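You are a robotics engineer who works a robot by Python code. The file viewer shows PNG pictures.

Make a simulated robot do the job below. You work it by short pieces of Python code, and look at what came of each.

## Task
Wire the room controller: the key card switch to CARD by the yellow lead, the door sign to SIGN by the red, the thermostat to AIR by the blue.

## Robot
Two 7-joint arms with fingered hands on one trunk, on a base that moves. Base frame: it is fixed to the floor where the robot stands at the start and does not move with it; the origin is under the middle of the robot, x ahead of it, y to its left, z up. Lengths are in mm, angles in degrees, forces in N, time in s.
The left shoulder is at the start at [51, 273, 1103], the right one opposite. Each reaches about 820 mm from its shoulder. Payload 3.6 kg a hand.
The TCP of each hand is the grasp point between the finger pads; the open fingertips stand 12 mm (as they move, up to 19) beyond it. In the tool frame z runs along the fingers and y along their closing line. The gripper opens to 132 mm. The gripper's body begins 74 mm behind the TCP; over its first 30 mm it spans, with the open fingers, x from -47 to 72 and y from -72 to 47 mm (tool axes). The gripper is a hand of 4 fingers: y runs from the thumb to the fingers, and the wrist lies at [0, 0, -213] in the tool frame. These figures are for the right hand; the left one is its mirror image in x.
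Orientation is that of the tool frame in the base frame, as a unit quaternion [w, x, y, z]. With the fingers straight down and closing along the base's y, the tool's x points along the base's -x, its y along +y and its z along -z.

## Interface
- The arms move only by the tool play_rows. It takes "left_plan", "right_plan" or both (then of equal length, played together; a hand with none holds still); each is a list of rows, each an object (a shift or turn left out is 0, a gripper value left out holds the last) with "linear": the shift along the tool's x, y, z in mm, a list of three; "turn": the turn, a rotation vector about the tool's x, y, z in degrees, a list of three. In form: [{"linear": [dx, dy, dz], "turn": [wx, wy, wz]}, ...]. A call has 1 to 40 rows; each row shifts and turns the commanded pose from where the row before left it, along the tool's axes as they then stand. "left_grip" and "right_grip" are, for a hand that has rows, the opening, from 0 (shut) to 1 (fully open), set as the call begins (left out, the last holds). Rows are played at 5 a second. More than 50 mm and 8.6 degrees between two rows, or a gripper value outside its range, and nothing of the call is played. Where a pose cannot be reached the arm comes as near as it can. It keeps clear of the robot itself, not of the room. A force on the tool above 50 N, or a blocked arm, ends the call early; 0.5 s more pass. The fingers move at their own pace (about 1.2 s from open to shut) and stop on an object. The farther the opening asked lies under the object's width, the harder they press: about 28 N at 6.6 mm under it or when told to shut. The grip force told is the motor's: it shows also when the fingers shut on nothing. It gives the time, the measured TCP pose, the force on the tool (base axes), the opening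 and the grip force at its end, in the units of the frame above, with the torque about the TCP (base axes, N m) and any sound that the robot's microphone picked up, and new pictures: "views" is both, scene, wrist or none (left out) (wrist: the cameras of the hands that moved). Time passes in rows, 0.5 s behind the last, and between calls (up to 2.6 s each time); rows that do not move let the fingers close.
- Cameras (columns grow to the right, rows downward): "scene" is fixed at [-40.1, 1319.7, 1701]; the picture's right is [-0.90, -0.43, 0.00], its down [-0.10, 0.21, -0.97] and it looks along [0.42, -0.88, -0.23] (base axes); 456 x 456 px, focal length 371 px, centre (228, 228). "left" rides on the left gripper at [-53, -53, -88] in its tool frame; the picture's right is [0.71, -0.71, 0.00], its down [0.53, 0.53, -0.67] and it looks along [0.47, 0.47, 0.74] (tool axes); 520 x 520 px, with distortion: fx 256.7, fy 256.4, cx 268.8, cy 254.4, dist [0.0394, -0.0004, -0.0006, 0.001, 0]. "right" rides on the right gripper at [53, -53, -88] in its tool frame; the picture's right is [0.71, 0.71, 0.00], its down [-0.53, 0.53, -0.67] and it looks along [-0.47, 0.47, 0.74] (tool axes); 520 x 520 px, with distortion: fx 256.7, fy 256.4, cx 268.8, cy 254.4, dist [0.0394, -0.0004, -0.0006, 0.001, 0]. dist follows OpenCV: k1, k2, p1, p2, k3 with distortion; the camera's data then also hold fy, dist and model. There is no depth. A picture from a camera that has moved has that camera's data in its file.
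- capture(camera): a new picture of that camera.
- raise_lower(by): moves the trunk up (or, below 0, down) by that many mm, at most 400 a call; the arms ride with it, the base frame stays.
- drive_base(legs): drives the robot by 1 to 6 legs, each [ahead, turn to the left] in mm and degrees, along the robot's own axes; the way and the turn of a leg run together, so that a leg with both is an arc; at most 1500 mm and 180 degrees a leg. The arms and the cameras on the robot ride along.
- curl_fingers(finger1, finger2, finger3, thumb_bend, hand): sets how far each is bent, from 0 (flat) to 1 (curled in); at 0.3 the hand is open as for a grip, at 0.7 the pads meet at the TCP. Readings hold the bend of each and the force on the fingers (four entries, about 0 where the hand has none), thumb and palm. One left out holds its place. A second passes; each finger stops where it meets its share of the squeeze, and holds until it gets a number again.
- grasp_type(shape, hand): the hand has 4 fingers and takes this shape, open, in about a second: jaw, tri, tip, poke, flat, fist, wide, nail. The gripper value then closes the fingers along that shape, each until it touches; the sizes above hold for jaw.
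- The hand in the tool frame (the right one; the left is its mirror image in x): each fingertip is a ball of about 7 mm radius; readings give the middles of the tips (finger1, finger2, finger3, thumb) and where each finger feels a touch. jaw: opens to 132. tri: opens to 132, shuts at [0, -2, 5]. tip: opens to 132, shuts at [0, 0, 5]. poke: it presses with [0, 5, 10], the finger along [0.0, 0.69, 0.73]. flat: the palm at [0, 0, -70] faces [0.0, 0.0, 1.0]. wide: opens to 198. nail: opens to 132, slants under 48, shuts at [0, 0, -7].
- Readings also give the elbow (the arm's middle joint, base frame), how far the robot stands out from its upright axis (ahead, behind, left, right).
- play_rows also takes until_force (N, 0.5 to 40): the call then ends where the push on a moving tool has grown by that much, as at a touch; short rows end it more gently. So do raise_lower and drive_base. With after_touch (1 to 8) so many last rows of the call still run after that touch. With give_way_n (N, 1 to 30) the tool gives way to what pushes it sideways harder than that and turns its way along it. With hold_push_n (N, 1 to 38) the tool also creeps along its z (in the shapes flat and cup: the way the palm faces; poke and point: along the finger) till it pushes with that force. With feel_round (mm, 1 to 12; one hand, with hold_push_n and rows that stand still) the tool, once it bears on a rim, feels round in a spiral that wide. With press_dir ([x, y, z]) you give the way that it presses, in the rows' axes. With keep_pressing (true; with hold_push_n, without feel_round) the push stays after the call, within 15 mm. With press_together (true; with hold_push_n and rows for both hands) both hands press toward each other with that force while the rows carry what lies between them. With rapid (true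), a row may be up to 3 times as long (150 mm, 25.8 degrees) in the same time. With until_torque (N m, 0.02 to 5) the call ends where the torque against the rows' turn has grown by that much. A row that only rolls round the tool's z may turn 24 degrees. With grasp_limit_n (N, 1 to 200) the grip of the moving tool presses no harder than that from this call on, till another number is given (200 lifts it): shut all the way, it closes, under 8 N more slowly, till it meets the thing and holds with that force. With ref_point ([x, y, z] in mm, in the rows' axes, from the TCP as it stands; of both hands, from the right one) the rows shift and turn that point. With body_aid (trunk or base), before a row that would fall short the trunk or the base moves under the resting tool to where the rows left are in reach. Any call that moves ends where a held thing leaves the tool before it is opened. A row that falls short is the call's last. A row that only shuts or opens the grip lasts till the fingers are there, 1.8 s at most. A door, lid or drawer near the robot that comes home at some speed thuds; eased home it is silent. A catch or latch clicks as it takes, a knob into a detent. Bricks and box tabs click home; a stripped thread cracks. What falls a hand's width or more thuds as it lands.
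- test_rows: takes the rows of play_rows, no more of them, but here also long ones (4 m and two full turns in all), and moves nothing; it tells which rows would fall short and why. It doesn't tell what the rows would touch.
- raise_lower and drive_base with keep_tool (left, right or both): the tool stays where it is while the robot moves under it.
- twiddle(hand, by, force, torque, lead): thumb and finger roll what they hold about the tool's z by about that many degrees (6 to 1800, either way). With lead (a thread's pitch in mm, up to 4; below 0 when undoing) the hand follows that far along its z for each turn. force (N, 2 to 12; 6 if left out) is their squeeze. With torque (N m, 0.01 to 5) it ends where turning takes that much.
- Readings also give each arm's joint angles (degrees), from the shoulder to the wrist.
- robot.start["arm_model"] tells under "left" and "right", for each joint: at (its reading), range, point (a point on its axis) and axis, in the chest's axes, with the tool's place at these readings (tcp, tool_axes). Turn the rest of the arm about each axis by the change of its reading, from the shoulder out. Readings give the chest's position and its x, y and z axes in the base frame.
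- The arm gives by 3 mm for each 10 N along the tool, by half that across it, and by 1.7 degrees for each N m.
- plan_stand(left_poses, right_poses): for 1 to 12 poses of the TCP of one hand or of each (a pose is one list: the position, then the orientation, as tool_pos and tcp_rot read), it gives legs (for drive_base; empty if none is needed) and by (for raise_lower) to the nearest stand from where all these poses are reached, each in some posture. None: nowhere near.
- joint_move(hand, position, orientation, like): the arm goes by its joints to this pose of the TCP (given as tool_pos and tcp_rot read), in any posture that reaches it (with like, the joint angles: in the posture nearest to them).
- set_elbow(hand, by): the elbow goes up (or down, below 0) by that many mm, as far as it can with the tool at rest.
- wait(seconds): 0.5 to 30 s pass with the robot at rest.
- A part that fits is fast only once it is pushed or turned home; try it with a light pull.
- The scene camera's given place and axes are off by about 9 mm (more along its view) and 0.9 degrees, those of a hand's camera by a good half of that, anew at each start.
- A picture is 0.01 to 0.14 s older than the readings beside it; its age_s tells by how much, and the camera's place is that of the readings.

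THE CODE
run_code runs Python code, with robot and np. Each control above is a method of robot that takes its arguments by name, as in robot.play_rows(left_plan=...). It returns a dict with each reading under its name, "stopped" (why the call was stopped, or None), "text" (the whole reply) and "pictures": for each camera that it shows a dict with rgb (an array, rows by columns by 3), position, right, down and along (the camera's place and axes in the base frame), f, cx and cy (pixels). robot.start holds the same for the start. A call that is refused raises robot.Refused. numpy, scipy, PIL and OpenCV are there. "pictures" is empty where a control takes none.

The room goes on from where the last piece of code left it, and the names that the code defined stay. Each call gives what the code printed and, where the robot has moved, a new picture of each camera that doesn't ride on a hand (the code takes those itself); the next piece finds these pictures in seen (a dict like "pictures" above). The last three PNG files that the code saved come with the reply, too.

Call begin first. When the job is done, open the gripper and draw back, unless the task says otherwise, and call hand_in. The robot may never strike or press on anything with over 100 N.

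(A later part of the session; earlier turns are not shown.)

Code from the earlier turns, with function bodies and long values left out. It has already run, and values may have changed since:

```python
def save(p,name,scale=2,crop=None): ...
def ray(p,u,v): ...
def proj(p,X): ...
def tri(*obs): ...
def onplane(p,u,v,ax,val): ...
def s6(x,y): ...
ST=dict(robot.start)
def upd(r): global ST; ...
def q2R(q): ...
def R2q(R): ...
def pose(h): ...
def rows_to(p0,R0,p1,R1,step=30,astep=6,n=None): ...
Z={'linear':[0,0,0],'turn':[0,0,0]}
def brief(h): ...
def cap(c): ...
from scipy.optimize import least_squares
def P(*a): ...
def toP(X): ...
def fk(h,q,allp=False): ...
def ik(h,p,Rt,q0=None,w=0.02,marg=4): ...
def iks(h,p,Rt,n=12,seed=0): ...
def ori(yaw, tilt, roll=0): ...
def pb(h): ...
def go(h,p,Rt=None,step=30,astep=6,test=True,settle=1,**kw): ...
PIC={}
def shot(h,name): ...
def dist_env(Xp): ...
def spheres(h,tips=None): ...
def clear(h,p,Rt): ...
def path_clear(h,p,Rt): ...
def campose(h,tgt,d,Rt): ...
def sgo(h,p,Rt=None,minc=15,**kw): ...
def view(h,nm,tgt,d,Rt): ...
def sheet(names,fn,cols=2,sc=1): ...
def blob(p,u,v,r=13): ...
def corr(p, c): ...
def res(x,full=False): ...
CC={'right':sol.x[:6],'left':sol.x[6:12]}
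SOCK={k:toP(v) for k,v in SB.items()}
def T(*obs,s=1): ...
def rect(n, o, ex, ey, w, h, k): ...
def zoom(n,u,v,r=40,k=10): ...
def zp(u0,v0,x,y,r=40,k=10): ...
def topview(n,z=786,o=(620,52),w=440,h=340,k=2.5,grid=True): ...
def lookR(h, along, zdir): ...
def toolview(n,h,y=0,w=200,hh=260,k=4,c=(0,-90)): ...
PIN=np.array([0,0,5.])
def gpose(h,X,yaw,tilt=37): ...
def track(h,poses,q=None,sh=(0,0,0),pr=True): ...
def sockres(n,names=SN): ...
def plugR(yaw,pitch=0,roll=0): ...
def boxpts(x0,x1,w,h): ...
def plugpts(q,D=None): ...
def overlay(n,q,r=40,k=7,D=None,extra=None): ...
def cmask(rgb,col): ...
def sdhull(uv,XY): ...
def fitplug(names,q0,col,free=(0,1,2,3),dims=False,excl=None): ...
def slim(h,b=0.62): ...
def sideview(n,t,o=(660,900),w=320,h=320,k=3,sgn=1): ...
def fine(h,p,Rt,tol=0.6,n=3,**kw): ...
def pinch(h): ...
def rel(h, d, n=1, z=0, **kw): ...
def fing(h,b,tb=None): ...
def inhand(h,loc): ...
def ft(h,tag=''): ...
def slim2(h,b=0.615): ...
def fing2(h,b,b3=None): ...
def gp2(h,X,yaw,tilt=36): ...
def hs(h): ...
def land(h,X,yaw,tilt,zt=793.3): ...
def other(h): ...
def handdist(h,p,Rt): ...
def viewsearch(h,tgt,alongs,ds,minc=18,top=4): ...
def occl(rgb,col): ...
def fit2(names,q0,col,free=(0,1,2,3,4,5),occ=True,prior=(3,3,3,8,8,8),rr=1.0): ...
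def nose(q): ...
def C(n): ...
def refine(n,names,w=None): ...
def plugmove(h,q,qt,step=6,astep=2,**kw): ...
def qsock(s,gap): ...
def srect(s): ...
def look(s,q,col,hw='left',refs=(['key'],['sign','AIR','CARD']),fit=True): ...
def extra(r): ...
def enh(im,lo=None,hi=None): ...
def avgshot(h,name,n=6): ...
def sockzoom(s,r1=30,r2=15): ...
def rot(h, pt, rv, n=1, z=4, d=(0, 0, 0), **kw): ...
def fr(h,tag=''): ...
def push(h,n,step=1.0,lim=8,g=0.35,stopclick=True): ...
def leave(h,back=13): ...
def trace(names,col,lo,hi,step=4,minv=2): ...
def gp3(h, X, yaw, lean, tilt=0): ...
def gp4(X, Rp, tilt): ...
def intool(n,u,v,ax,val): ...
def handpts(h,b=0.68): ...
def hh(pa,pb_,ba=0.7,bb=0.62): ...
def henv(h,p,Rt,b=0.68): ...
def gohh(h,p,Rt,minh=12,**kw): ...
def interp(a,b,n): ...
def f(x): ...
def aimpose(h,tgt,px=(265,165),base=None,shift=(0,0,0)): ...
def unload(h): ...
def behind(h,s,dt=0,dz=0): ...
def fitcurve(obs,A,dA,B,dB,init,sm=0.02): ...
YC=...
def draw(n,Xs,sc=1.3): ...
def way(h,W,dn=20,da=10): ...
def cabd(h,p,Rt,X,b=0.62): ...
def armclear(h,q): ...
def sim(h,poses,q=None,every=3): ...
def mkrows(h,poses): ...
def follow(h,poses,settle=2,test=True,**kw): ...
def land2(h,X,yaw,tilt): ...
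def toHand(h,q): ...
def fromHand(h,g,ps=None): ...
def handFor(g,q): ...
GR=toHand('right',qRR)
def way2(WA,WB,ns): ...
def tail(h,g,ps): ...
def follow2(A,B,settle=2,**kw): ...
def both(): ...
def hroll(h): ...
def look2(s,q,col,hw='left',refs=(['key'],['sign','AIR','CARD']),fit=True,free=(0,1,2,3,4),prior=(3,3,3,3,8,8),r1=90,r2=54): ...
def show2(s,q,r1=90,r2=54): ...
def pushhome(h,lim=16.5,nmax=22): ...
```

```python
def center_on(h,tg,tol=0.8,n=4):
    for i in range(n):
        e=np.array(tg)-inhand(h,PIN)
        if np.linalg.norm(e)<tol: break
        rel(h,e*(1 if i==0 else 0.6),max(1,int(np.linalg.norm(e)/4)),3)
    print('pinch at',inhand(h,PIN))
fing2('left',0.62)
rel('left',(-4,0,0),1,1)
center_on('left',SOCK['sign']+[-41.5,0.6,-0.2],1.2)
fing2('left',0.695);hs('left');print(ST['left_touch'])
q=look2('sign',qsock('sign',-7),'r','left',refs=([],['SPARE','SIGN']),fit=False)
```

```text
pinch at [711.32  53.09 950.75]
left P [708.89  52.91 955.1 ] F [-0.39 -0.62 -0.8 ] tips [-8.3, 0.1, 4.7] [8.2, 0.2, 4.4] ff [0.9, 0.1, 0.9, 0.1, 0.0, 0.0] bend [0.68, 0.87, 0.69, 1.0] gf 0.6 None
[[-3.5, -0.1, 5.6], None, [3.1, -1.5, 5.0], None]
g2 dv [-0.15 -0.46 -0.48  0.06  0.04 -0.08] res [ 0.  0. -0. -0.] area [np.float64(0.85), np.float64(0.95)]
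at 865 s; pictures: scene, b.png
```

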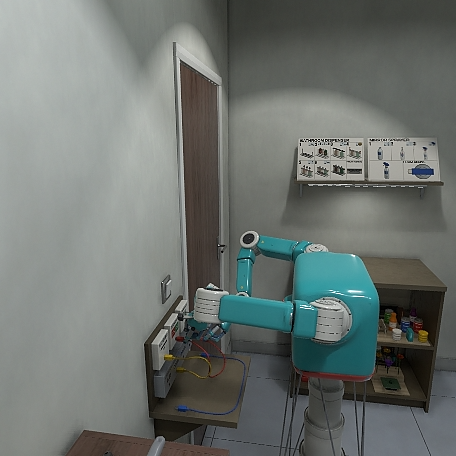

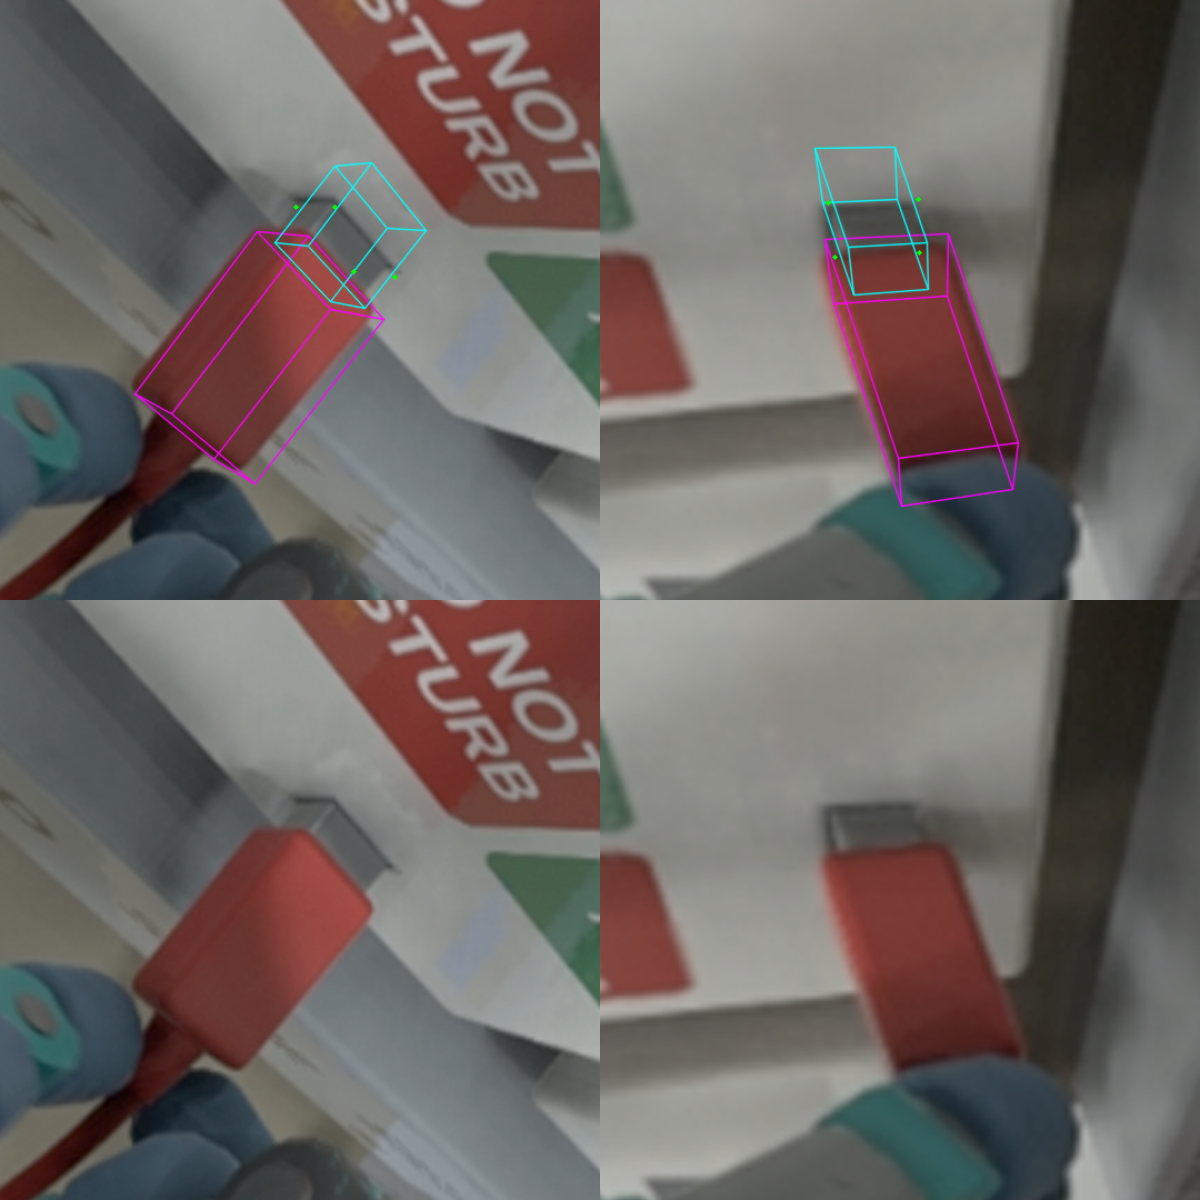

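```python
fing2('left',0.70);hs('left')
r=push('left',18,1.4,17,g=0.2,stopclick=False)
```

```text
left P [708.55  52.8  955.3 ] F [-0.73 -0.73  1.4 ] tips [-7.4, 0.3, 6.3] [7.2, 0.0, 6.9] ff [4.2, 0.1, 4.6, 0.0, 0.1, 0.0] bend [0.68, 0.87, 0.69, 1.0] gf 5.1 None
0 [708.86  52.81 955.3 ] F [-3.57 -0.1  -0.31] [4.6, 0.0, 4.7, 0.0] -7.4 7.2 [] None
1 [709.15  52.73 955.2 ] F [-5.38  0.33 -0.06] [4.9, 0.0, 5.0, 0.1] -7.4 7.2 [] None
2 [709.15  52.73 955.3 ] F [-7.4   0.04  0.18] [5.2, 0.0, 5.3, 0.0] -7.4 7.2 [] None
3 [709.72  51.11 956.2 ] F [-9.33  0.27 -0.04] [5.6, 0.1, 5.5, 0.1] -7.4 7.2 [] None
4 [710.54  50.35 955.8 ] F [-10.15   0.2    0.28] [5.6, 0.0, 5.7, 0.1] -7.4 7.2 [] None
5 [711.09  50.08 954.9 ] F [-11.54   0.31   0.2 ] [5.9, 0.0, 5.6, 0.0] -7.4 7.2 [] None
6 [715.36  52.6  954.6 ] F [-8.19  0.27  0.33] [7.3, 0.1, 3.7, 0.1] -7.6 10.6 ['heard: snap'] None
7 [715.66  51.47 955.6 ] F [-6.38 -0.28 -0.03] [3.0, 0.0, 1.3, 0.0] -7.6 11.4 [] None
8 [716.53  52.67 955.6 ] F [-6.79 -0.82  0.17] [5.8, 0.0, 7.7, 0.1] -10.5 6.4 [] None
9 [718.03  51.41 956.2 ] F [-8.09  0.8   0.2 ] [9.9, 0.1, 7.6, 0.0] -6.8 10.4 [] None
10 [717.56  49.77 955.8 ] F [-8.59 -0.31  0.23] [8.7, 0.2, 10.3, 0.0] -10.2 7.5 [] None
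11 [717.66  49.74 955.8 ] F [-12.15  -0.36   0.14] [9.9, 0.0, 10.5, 0.0] -10.2 7.5 [] None
12 [718.3   51.95 954.7 ] F [-14.52   2.77   0.46] [15.6, 0.0, 7.9, 0.0] -7.9 10.4 [] None
13 [718.45  52.12 955.1 ] F [-16.85   1.58   0.39] [18.0, 0.1, 10.0, 0.0] -7.9 10.4 [] None
14 [717.92  51.02 957.5 ] F [-19.92   2.52   0.31] [19.4, 0.0, 10.8, 0.0] -8.9 9.3 [] None
at 885 s; pictures: scene
```

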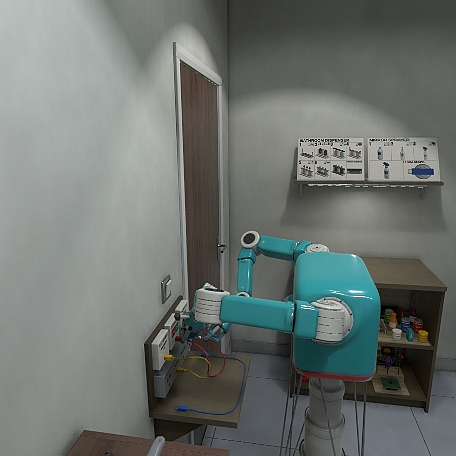

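```python
def release(h):
    for i in range(8):
        F=toP(ST[h+'_mean force'])
        if F[0]>-5: break
        rel(h,(-2.5,0,0),1,3);fr(h)
    fing2(h,0.6);rel(h,(-8,0,0),2,2);fr(h)
release('left')
q=look2('sign',qsock('sign',-12),'r','left',refs=([],['SPARE','SIGN']))
```

```text
[717.92  51.02 957.4 ] F [-16.56   2.16   0.23] T [0.   0.11 0.08] [17.8, 0.0, 10.3, 0.1] [] None
 [717.65  51.52 957.6 ] F [-11.27   0.37  -0.06] T [0.01 0.09 0.03] [12.4, 0.0, 9.8, 0.0] [] None
 [718.48  50.44 955.7 ] F [-7.45 -1.12 -0.26] T [-0.05  0.01 -0.01] [6.3, 0.0, 8.7, 0.0] [] None
 [718.21  50.94 955.6 ] F [-1.81 -2.31  0.37] T [-0.02  0.02 -0.04] [6.1, 0.0, 8.1, 0.1] [] None
 [711.    54.07 955.7 ] F [-0.17 -0.04 -0.11] T [-0.01  0.03  0.02] [0.0, 0.1, 0.0, 0.1] [] None
g2 dv [-0.25 -0.16 -0.44  0.01 -0.02 -0.07] res [-0.  0. -0. -0.] area [np.float64(0.86), np.float64(0.95)]
plug [740.45  51.51 952.13   1.15   0.37   0.  ] 0.2 nose-sock [13.42 -0.17  0.81]
at 891 s; pictures: scene, b.png
```

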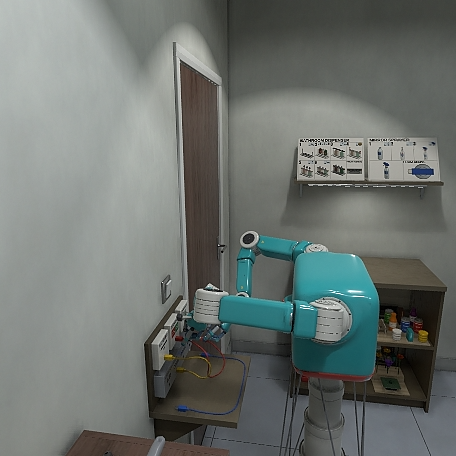

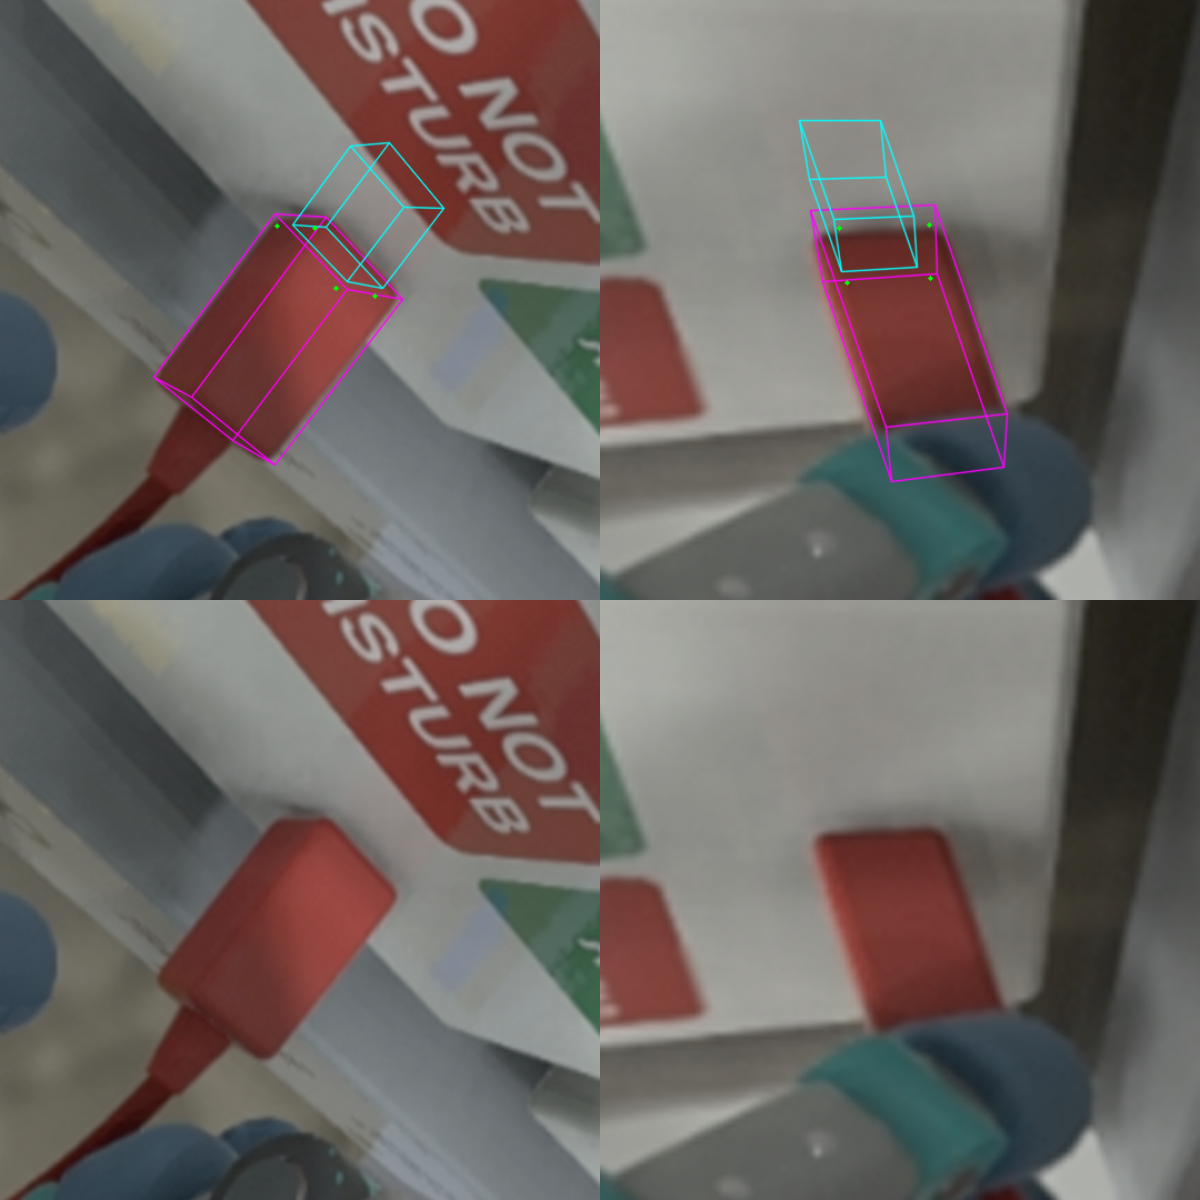

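```python
rel('left',(-15,0,30),3,1,until_force=3);fr('left')
insR=handFor(GR,qsock('SIGN',-7))
RC0=np.array([[752-x,52,951.5-max(0,x-40)**2/260] for x in range(0,150,5)])
for X in [(660,40,985),(670,30,975),(640,30,960)]:
  for yaw,px in [(0,(400,200)),(-30,(380,170)),(-50,(330,150))]:
    Ap=aimpose('left',SOCK['SIGN']-[20,0,0],px,base=gp2('left',X,yaw,35))
    qq,e=ik('left',*Ap);print(X,yaw,np.round(toP(Ap[0])),'cam',np.round(toP(Ap[0]+Ap[1]@[-53,-53,-88])),'env %.0f hh %.0f red %.0f yel %.0f'%(henv('left',*Ap),hh(insR,Ap),cabd('left',*Ap,RC0),cabd('left',*Ap,YC[::3])),np.round(qq),round(e,1))
```

```text
[696.12  54.11 987.4 ] F [-0.17 -0.04 -0.11] T [-0.02  0.03 -0.02] [0.0, 0.0, 0.0, 0.1] [] None
(660, 40, 985) 0 [629.  58. 984.] cam [ 650.   93. 1092.] env 100 hh 32 red 37 yel 63 [100.  24. -90. 100.  75. -80. -88.] 0.0
(660, 40, 985) -30 [654.  62. 982.] cam [ 678.   91. 1092.] env 77 hh 51 red 28 yel 66 [  99.   31.  -94.  107.   66.  -66. -107.] 0.0
(660, 40, 985) -50 [667.  48. 984.] cam [ 694.   82. 1092.] env 63 hh 54 red 25 yel 63 [  97.   37.  -96.  108.   60.  -49. -121.] 0.0
(670, 30, 975) 0 [636.  49. 974.] cam [ 660.   83. 1082.] env 86 hh 25 red 30 yel 64 [ 99.  21. -90.  96.  76. -80. -91.] 0.0
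(670, 30, 975) -30 [661.  54. 973.] cam [ 688.   81. 1082.] env 63 hh 47 red 20 yel 66 [  98.   29.  -94.  103.   67.  -65. -111.] 0.0
(670, 30, 975) -50 [673.  40. 975.] cam [ 704.   72. 1082.] env 51 hh 51 red 13 yel 64 [  96.   35.  -95.  104.   64.  -48. -126.] 0.0
(640, 30, 960) 0 [619.  44. 958.] cam [ 630.   83. 1067.] env 108 hh 18 red 23 yel 59 [ 99.  19. -93. 101.  69. -81. -78.] 0.0
(640, 30, 960) -30 [642.  49. 957.] cam [ 658.   81. 1067.] env 82 hh 42 red 12 yel 58 [ 98.  27. -97. 108.  57. -68. -95.] 0.0
(640, 30, 960) -50 [655.  35. 959.] cam [ 674.   72. 1067.] env 67 hh 47 red 2 yel 61 [  96.   33.  -99.  110.   47.  -52. -107.] 0.0
at 893 s; pictures: scene
```

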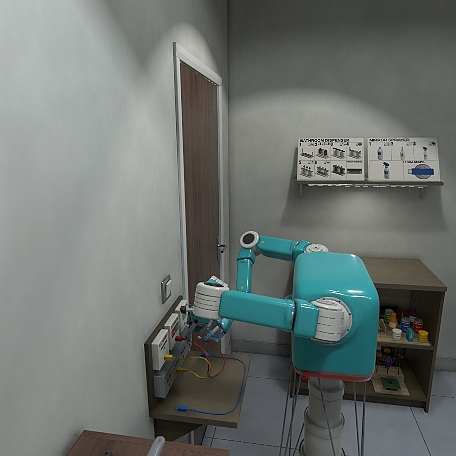

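```python
Ap=aimpose('left',SOCK['SIGN']-[20,0,0],(330,150),base=gp2('left',(662,38,982),-50,35))
B1=handFor(GR,qsock('SIGN',45)+[0,0,20,0,0,0]);B2=handFor(GR,qsock('SIGN',12))
follow('right',interp(pose('right'),B1,10),until_force=3)
gohh('left',*Ap,step=10,astep=5,settle=1,until_force=3)
follow('right',interp(pose('right'),B2,6),settle=4,until_force=3);pb('right');hs('right');pb('left')
q=look2('SIGN',qsock('SIGN',12),'r','right',refs=(['SIGN','SPARE'],['SIGN','SPARE']),r2=30);sheet(['g1','g2'],'a.png',2,1.3)
print(fromHand('right',GR))
save(cap('scene'),'s.png',6,(130,280,270,430))
```

```text
hands 65.7 env 43.6
right P [695.37 -75.39 854.7 ] z [0.57, -0.0, -0.82] x [-0.01, -1.0, -0.0] F [ 0.48 -0.14 -0.6 ] w 34.7 J [100, 27, -128, 102, 42, -47, -53] elb [ 533. -242. 1264.] None
right P [695.37 -75.39 854.7 ] F [ 0.48 -0.14 -0.6 ] tips [12.4, -0.5, 3.9] [-11.9, 0.5, 4.5] ff [9.4, 0.0, 9.4, 0.0, 0.0, 0.1] bend [0.67, 0.87, 0.68, 1.0] gf 9.5 None
left P [668.01  45.48 980.3 ] z [0.43, -0.36, -0.83] x [-0.73, -0.67, -0.09] F [ 0.34 -0.62 -0.3 ] w 39.9 J [96, 36, -95, 107, 60, -49, -122] elb [ 536.  388. 1265.] None
g1 dv [-0.12  1.06  0.7  -0.09  0.04 -0.02] res [-0.  0.  0. -0.] area [np.float64(0.93), np.float64(0.91)]
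g2 dv [ 0.61 -0.4   0.03  0.36  2.65 -5.77] res [-0.  -0.4  0.1  0.2] area [np.float64(20.07), np.float64(0.99)]
plug [699.57 -79.85 855.07  18.67 -22.99   0.  ] 0.39 nose-sock [-16.61   4.49  -1.33]
[700.87 -74.72 847.09  -0.09  -0.1    0.04]
at 901 s; pictures: scene, b.png, a.png, s.png
```

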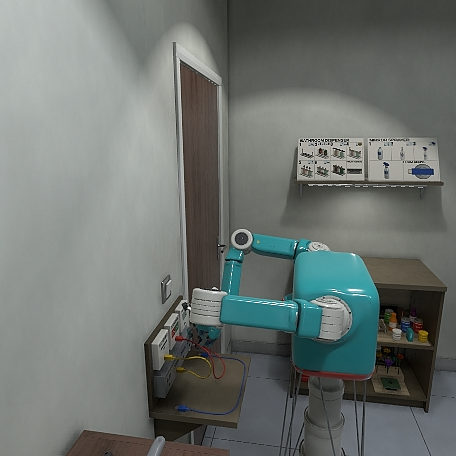

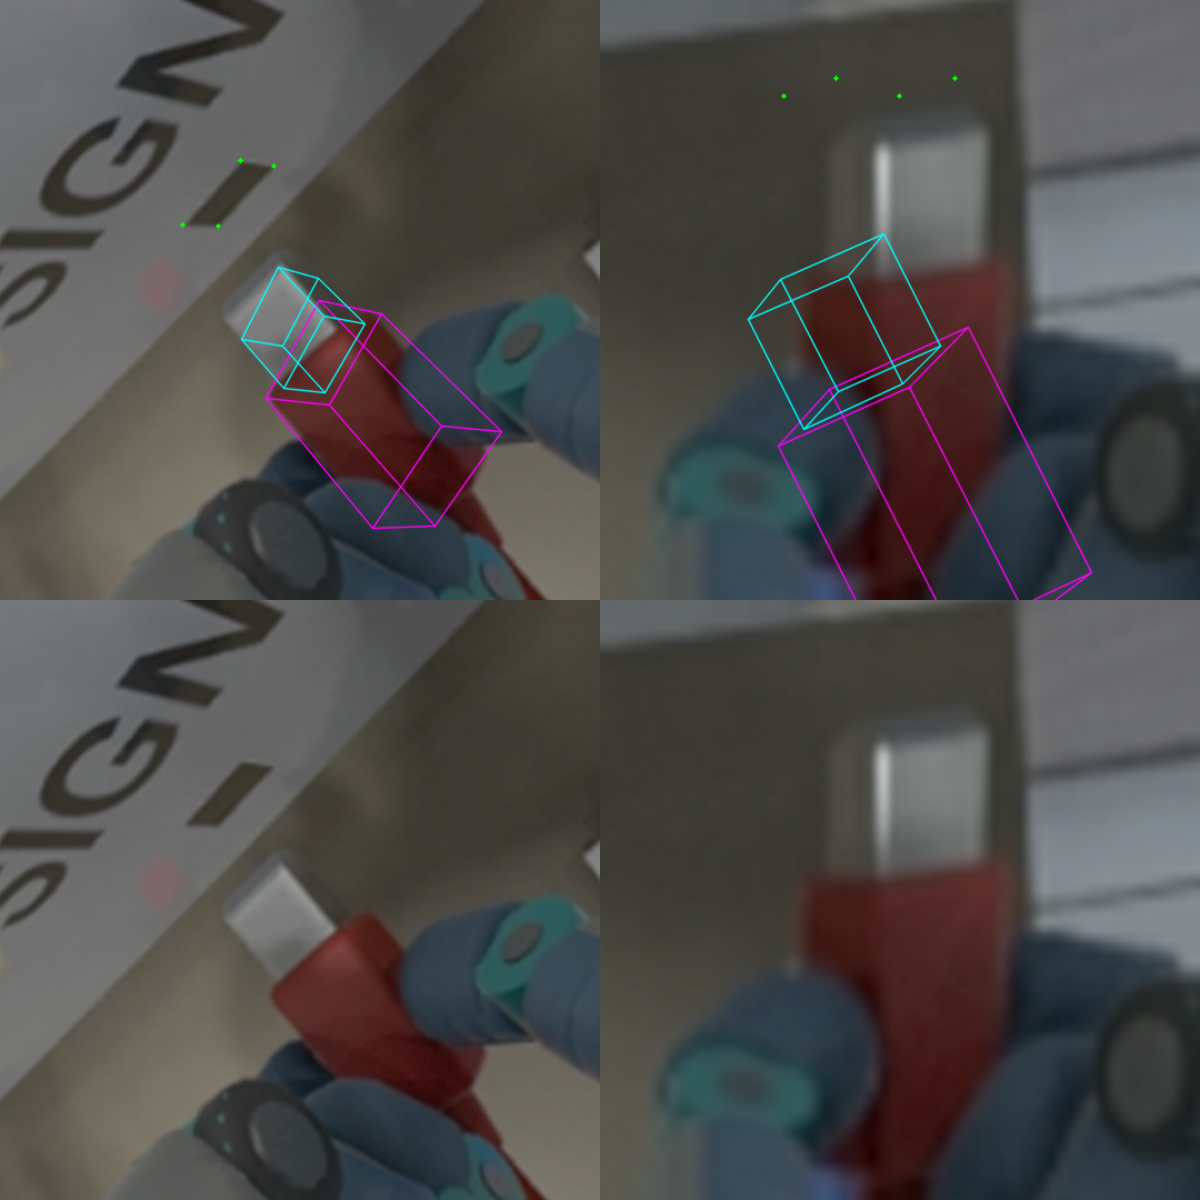

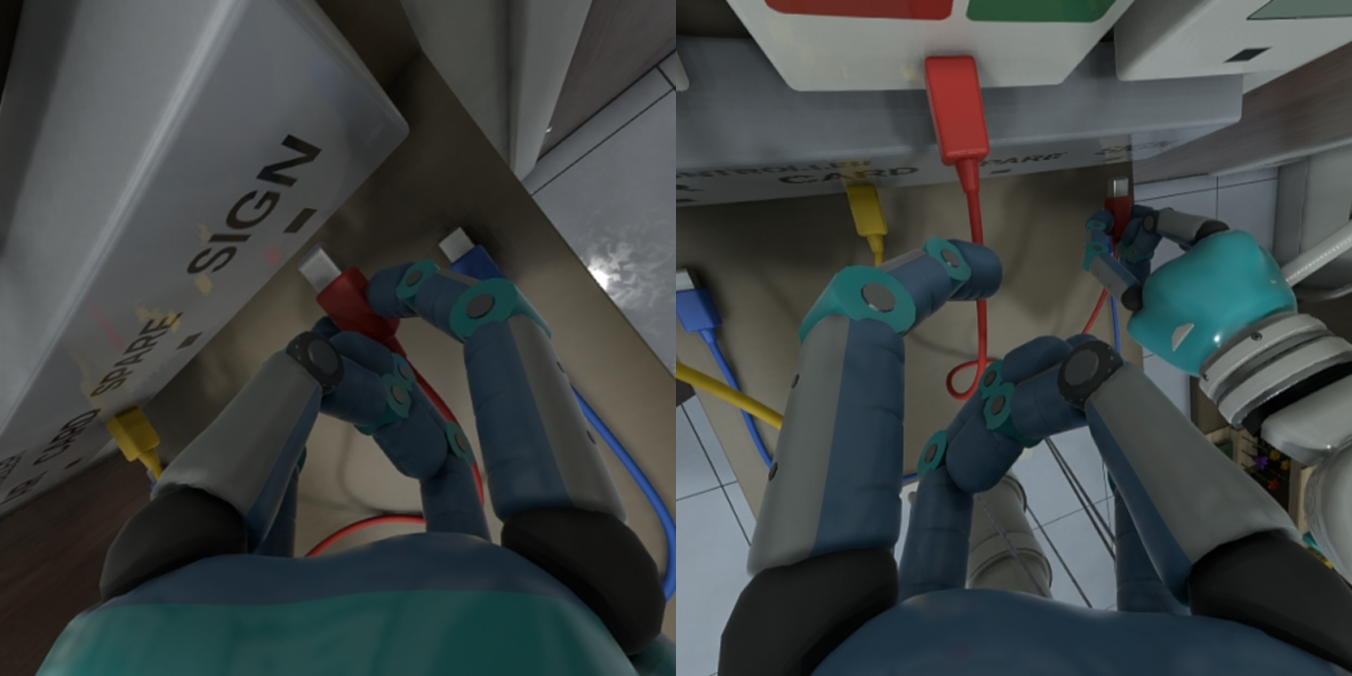

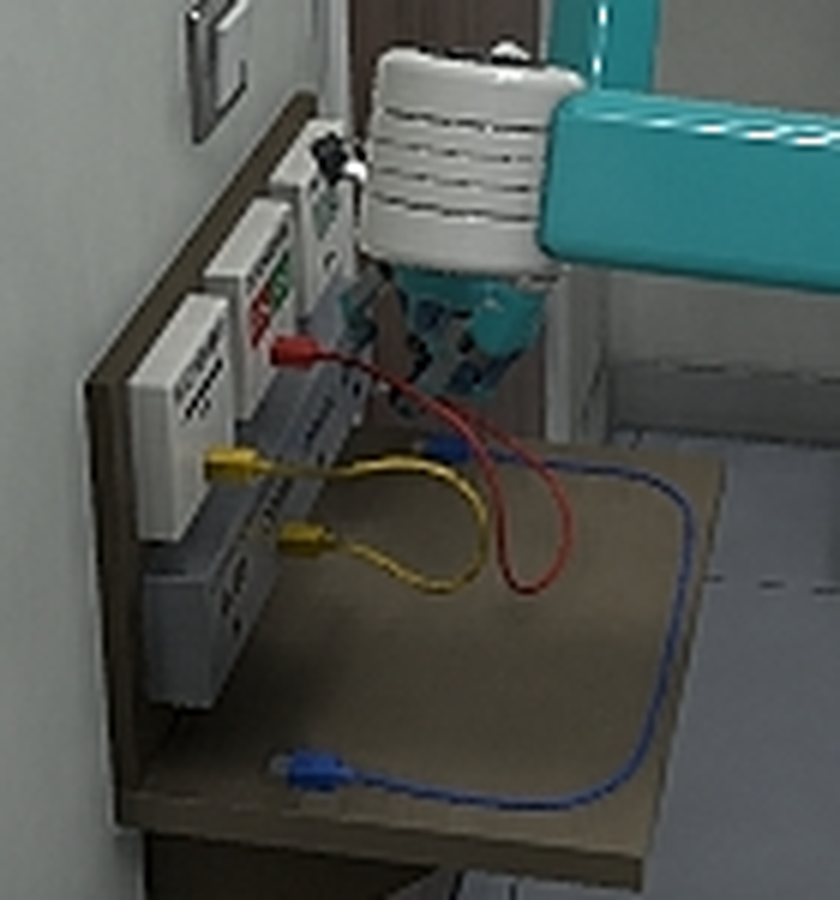

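```python
refine('g2',['SPARE','therm'])
q,e=fit2(['g1','g2'],fromHand('right',GR),'r',free=(0,1,2,3,4),prior=(3,3,3,2,5,8));print(q,e,nose(q)-SOCK['SIGN']);show2('SIGN',q,90,30)
```

```text
g2 dv [ 0.27  0.27 -0.08 -0.02  0.02  0.08] res [-0. -0.  0.  0.] area [np.float64(1.0), np.float64(1.01)]
[698.97 -75.4  847.24  -0.85   9.91   0.04] 0.14862014495505496 [-14.34   1.07   5.15]
at 901 s; pictures: b.png
```

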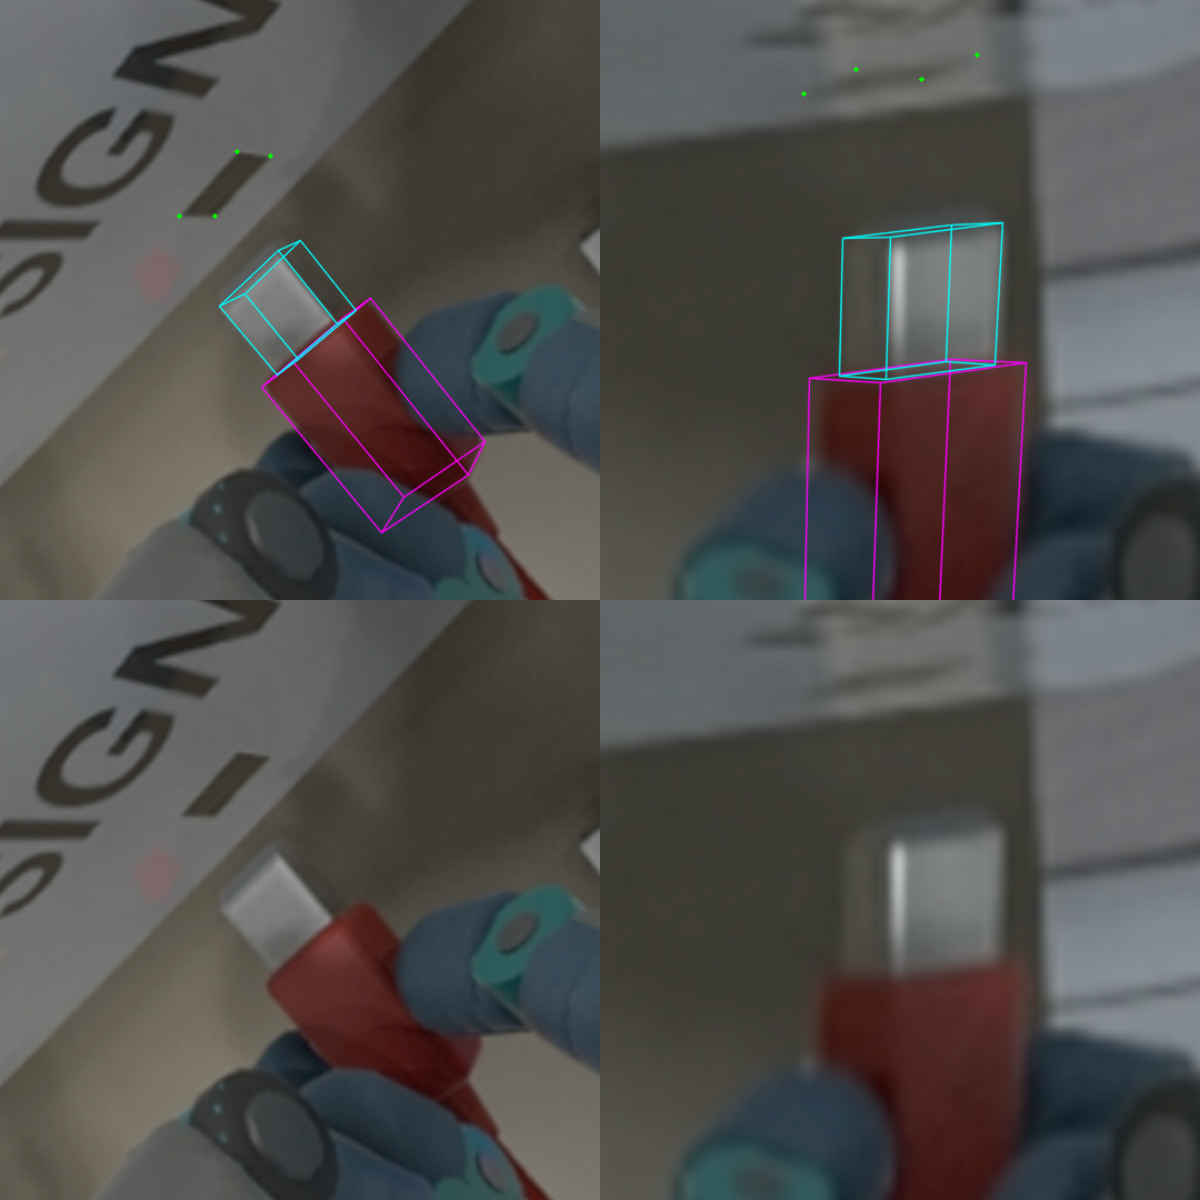

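```python
q[3]=-0.5;q[5]=0
qt=qsock('SIGN',8);qt[4]=1.0;qt[2]-=0.4
g=toHand('right',q);print('env at 7 in',henv('right',*handFor(g,qsock('SIGN',-7)+[0,0,0,0,1,0])),hh(handFor(g,qsock('SIGN',-7)),pose('left')))
r=plugmove('right',q,qt,step=3,astep=1.5,until_force=3);pb('right');hs('right')
q=look2('SIGN',qt,'r','right',refs=(['SIGN','SPARE'],['SPARE','therm']),r2=30,prior=(3,3,3,2,5,8))
```

```text
env at 7 in 5.699282666966042 54.59250393486667
right P [701.69 -77.64 852.2 ] z [0.44, 0.01, -0.9] x [0.0, -1.0, -0.01] F [-0.03 -0.1  -1.  ] w 34.7 J [102, 28, -128, 97, 61, -38, -70] elb [ 533. -246. 1271.] None
right P [701.69 -77.64 852.2 ] F [-0.03 -0.1  -1.  ] tips [12.4, -0.5, 3.9] [-11.9, 0.5, 4.5] ff [9.4, 0.1, 9.4, 0.0, 0.1, 0.1] bend [0.67, 0.87, 0.68, 1.0] gf 9.3 None
g1 dv [-3.87 -1.86  2.64  0.19  0.41 -2.4 ] res [-0.2 -0.   0.2  0. ] area [np.float64(8.62), np.float64(0.9)]
g2 dv [ 0.45 -0.18  0.77 -0.01  0.11  0.07] res [ 0.1 -0.  -0.   0. ] area [np.float64(1.0), np.float64(1.01)]
plug [705.24 -76.   850.26  -5.39 -20.23   0.  ] 0.38 nose-sock [-9.37 -1.4  -5.01]
at 903 s; pictures: scene, b.png
```

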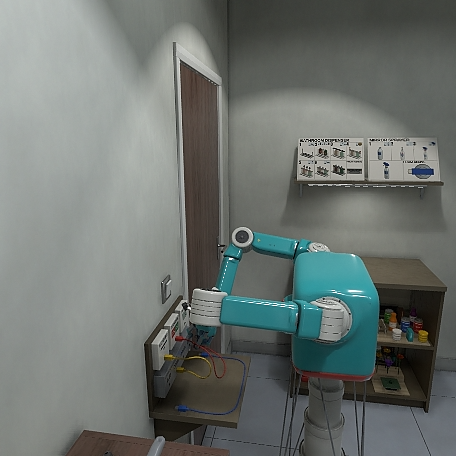

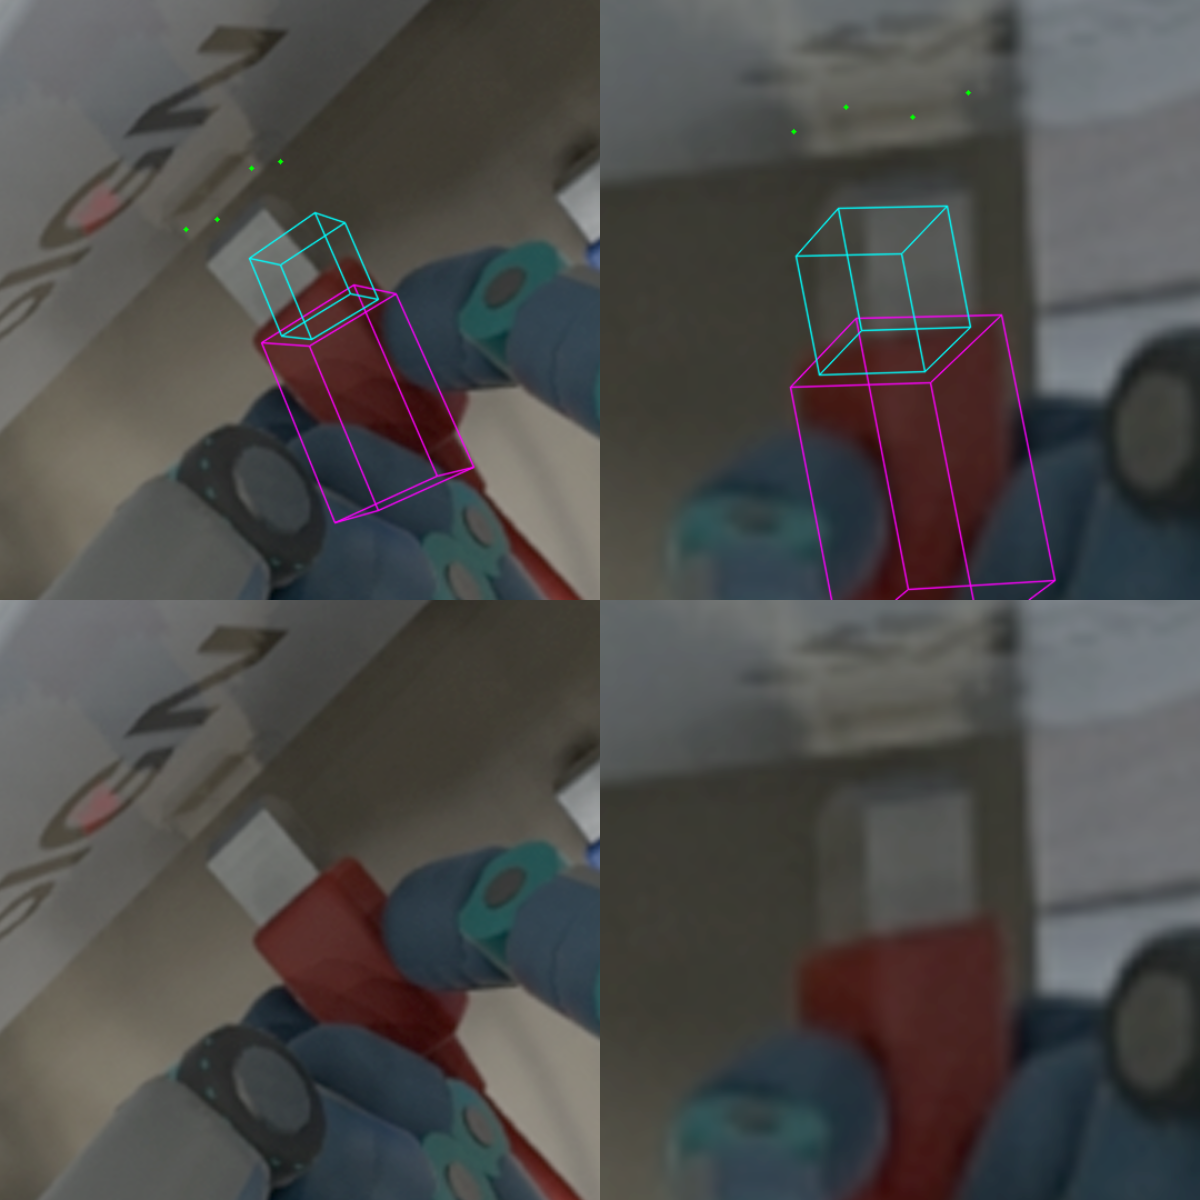

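```python
def refine_m(n,ob):
    PIC[n].pop('dv',None)
    def f(x):
        q_=corr(PIC[n],CC[PIC[n]['h']]+x)
        return np.r_[np.concatenate([(proj(q_,P(X))[0]-uv)/0.4 for X,uv in ob]),x/[1,1,1,.25,.25,.25]]
    s_=least_squares(f,np.zeros(6),loss='soft_l1');PIC[n]['dv']=s_.x;print(n,s_.x,np.round(s_.fun[:-6]*.4,1))
def zpx(n,s,q,r,x,y):
    u,v=proj(C(n),P((q[:3]+SOCK[s])/2))[0];return np.array([u-r+x*2*r/600,v-r+y*2*r/600])
uvS=zpx('g1','SIGN',q,90,214,186)
refine('g1',['SPARE']);uvP=proj(C('g1'),P(SOCK['SPARE']))[0];print(uvS,proj(C('g1'),P(SOCK['SIGN']))[0])
refine_m('g1',[(SOCK['SIGN'],uvS),(SOCK['SPARE'],uvP)])
q,e=fit2(['g1','g2'],qt,'r',free=(0,1,2,3,4),prior=(3,3,3,2,5,8));print(q,e,nose(q)-SOCK['SIGN']);show2('SIGN',q,67,30)
```

```text
g1 dv [-0.21  0.36 -0.13 -0.06 -0.05 -0.03] res [-0.  0.] area [np.float64(0.83)]
[230.96 183.07] [228.89 182.86]
g1 [-1.26  0.12  0.5  -0.01  0.09 -0.32] [-0.3 -0.   0.3  0.1]
[705.57 -76.35 845.51  -2.49   3.69   0.  ] 0.1609334657209401 [-7.43 -0.61  0.69]
at 903 s; pictures: b.png
```

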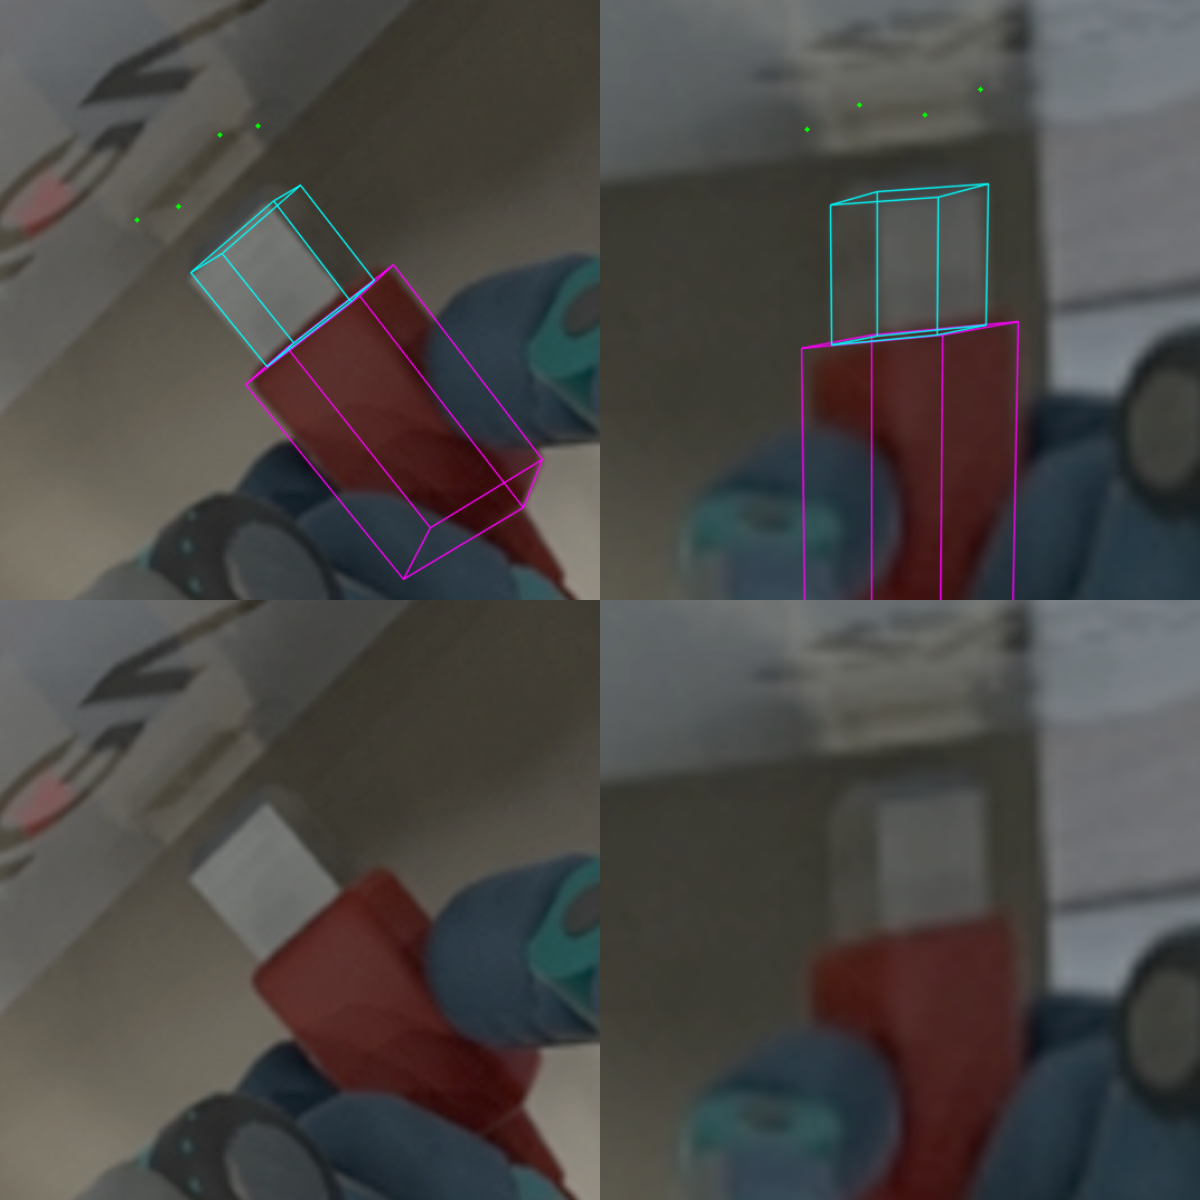

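```python
rel('right',(5,0.3,-0.6),3,3,until_force=2);fr('right')
r=push('right',14,1.0,6.5)
```

```text
[705.76 -77.26 851.5 ] F [-0.02  0.11  0.04] T [-0.01 -0.01  0.  ] [9.4, 0.1, 9.3, 0.1] [] None
0 [708.37 -77.6  852.1 ] F [ 0.08  0.17 -0.42] [9.5, 0.0, 9.4, 0.0] 12.4 -11.9 [] None
1 [709.24 -77.12 852.2 ] F [-0.51 -0.06 -0.2 ] [9.3, 0.0, 9.4, 0.0] 12.4 -11.9 [] None
2 [709.39 -76.96 851.1 ] F [ 0.22 -0.   -0.13] [9.4, 0.0, 9.5, 0.1] 12.4 -11.9 [] None
3 [710.43 -77.67 851.2 ] F [-0.98 -0.22  0.17] [9.6, 0.0, 9.3, 0.0] 12.4 -11.9 [] None
4 [711.12 -77.46 852.5 ] F [-2.22 -0.24 -0.07] [9.8, 0.0, 9.5, 0.1] 12.4 -11.9 [] None
5 [711.98 -77.71 853.7 ] F [-3.12  0.22 -0.04] [9.7, 0.1, 9.9, 0.0] 12.4 -11.9 [] None
6 [713.31 -76.01 852.9 ] F [-3.45 -0.43  0.18] [10.0, 0.0, 9.9, 0.1] 12.4 -11.9 [] None
7 [713.44 -76.26 853.  ] F [-4.31  0.57  0.31] [9.8, 0.0, 10.1, 0.0] 12.4 -11.9 [] None
8 [715.2  -78.12 851.2 ] F [-4.1   0.83  0.37] [9.8, 0.1, 10.2, 0.0] 12.4 -11.9 [] None
9 [715.16 -77.9  851.2 ] F [-3.95 -0.19  0.88] [10.3, 0.0, 10.0, 0.0] 12.4 -11.9 [] None
10 [716.11 -77.13 852.3 ] F [-5.49  0.14  0.37] [10.3, 0.0, 10.2, 0.1] 12.4 -11.9 [] None
11 [716.44 -76.71 852.6 ] F [-5.84 -0.29  0.51] [10.5, 0.0, 9.9, 0.1] 12.4 -11.9 [] None
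12 [716.94 -76.75 851.2 ] F [-7.11 -0.32  0.7 ] [10.6, 0.0, 10.2, 0.0] 12.4 -11.9 [] None
at 920 s; pictures: scene
```

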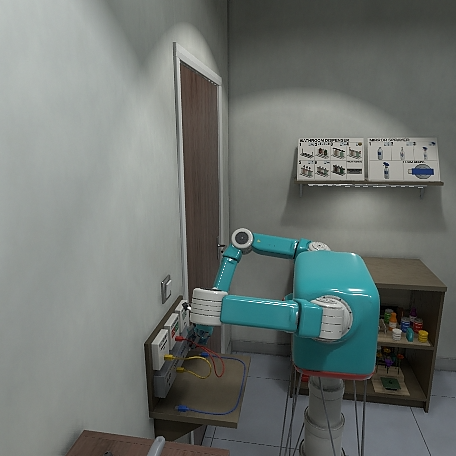

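```python
r=push('right',1,1.0,8)
q=look2('SIGN',qsock('SIGN',-7),'r','right',refs=([],['SPARE','therm']),r1=67,r2=30,prior=(3,3,3,2,5,8));print(inhand('right',PIN),henv('right',*pose('right')))
```

```text
0 [717.33 -76.86 851.3 ] F [-7.72 -0.13  0.5 ] [10.6, 0.0, 10.3, 0.0] 12.4 -11.6 [] None
g2 dv [ 0.5   0.1   1.19 -0.06  0.06  0.16] res [ 0.1 -0.  -0.   0. ] area [np.float64(1.06), np.float64(1.04)]
plug [719.63 -75.94 845.57  -3.13   2.85   0.  ] 0.15 nose-sock [ 6.64 -0.49  0.37]
[719.52 -76.82 846.81] 5.833104134834798
at 922 s; pictures: scene, b.png
```

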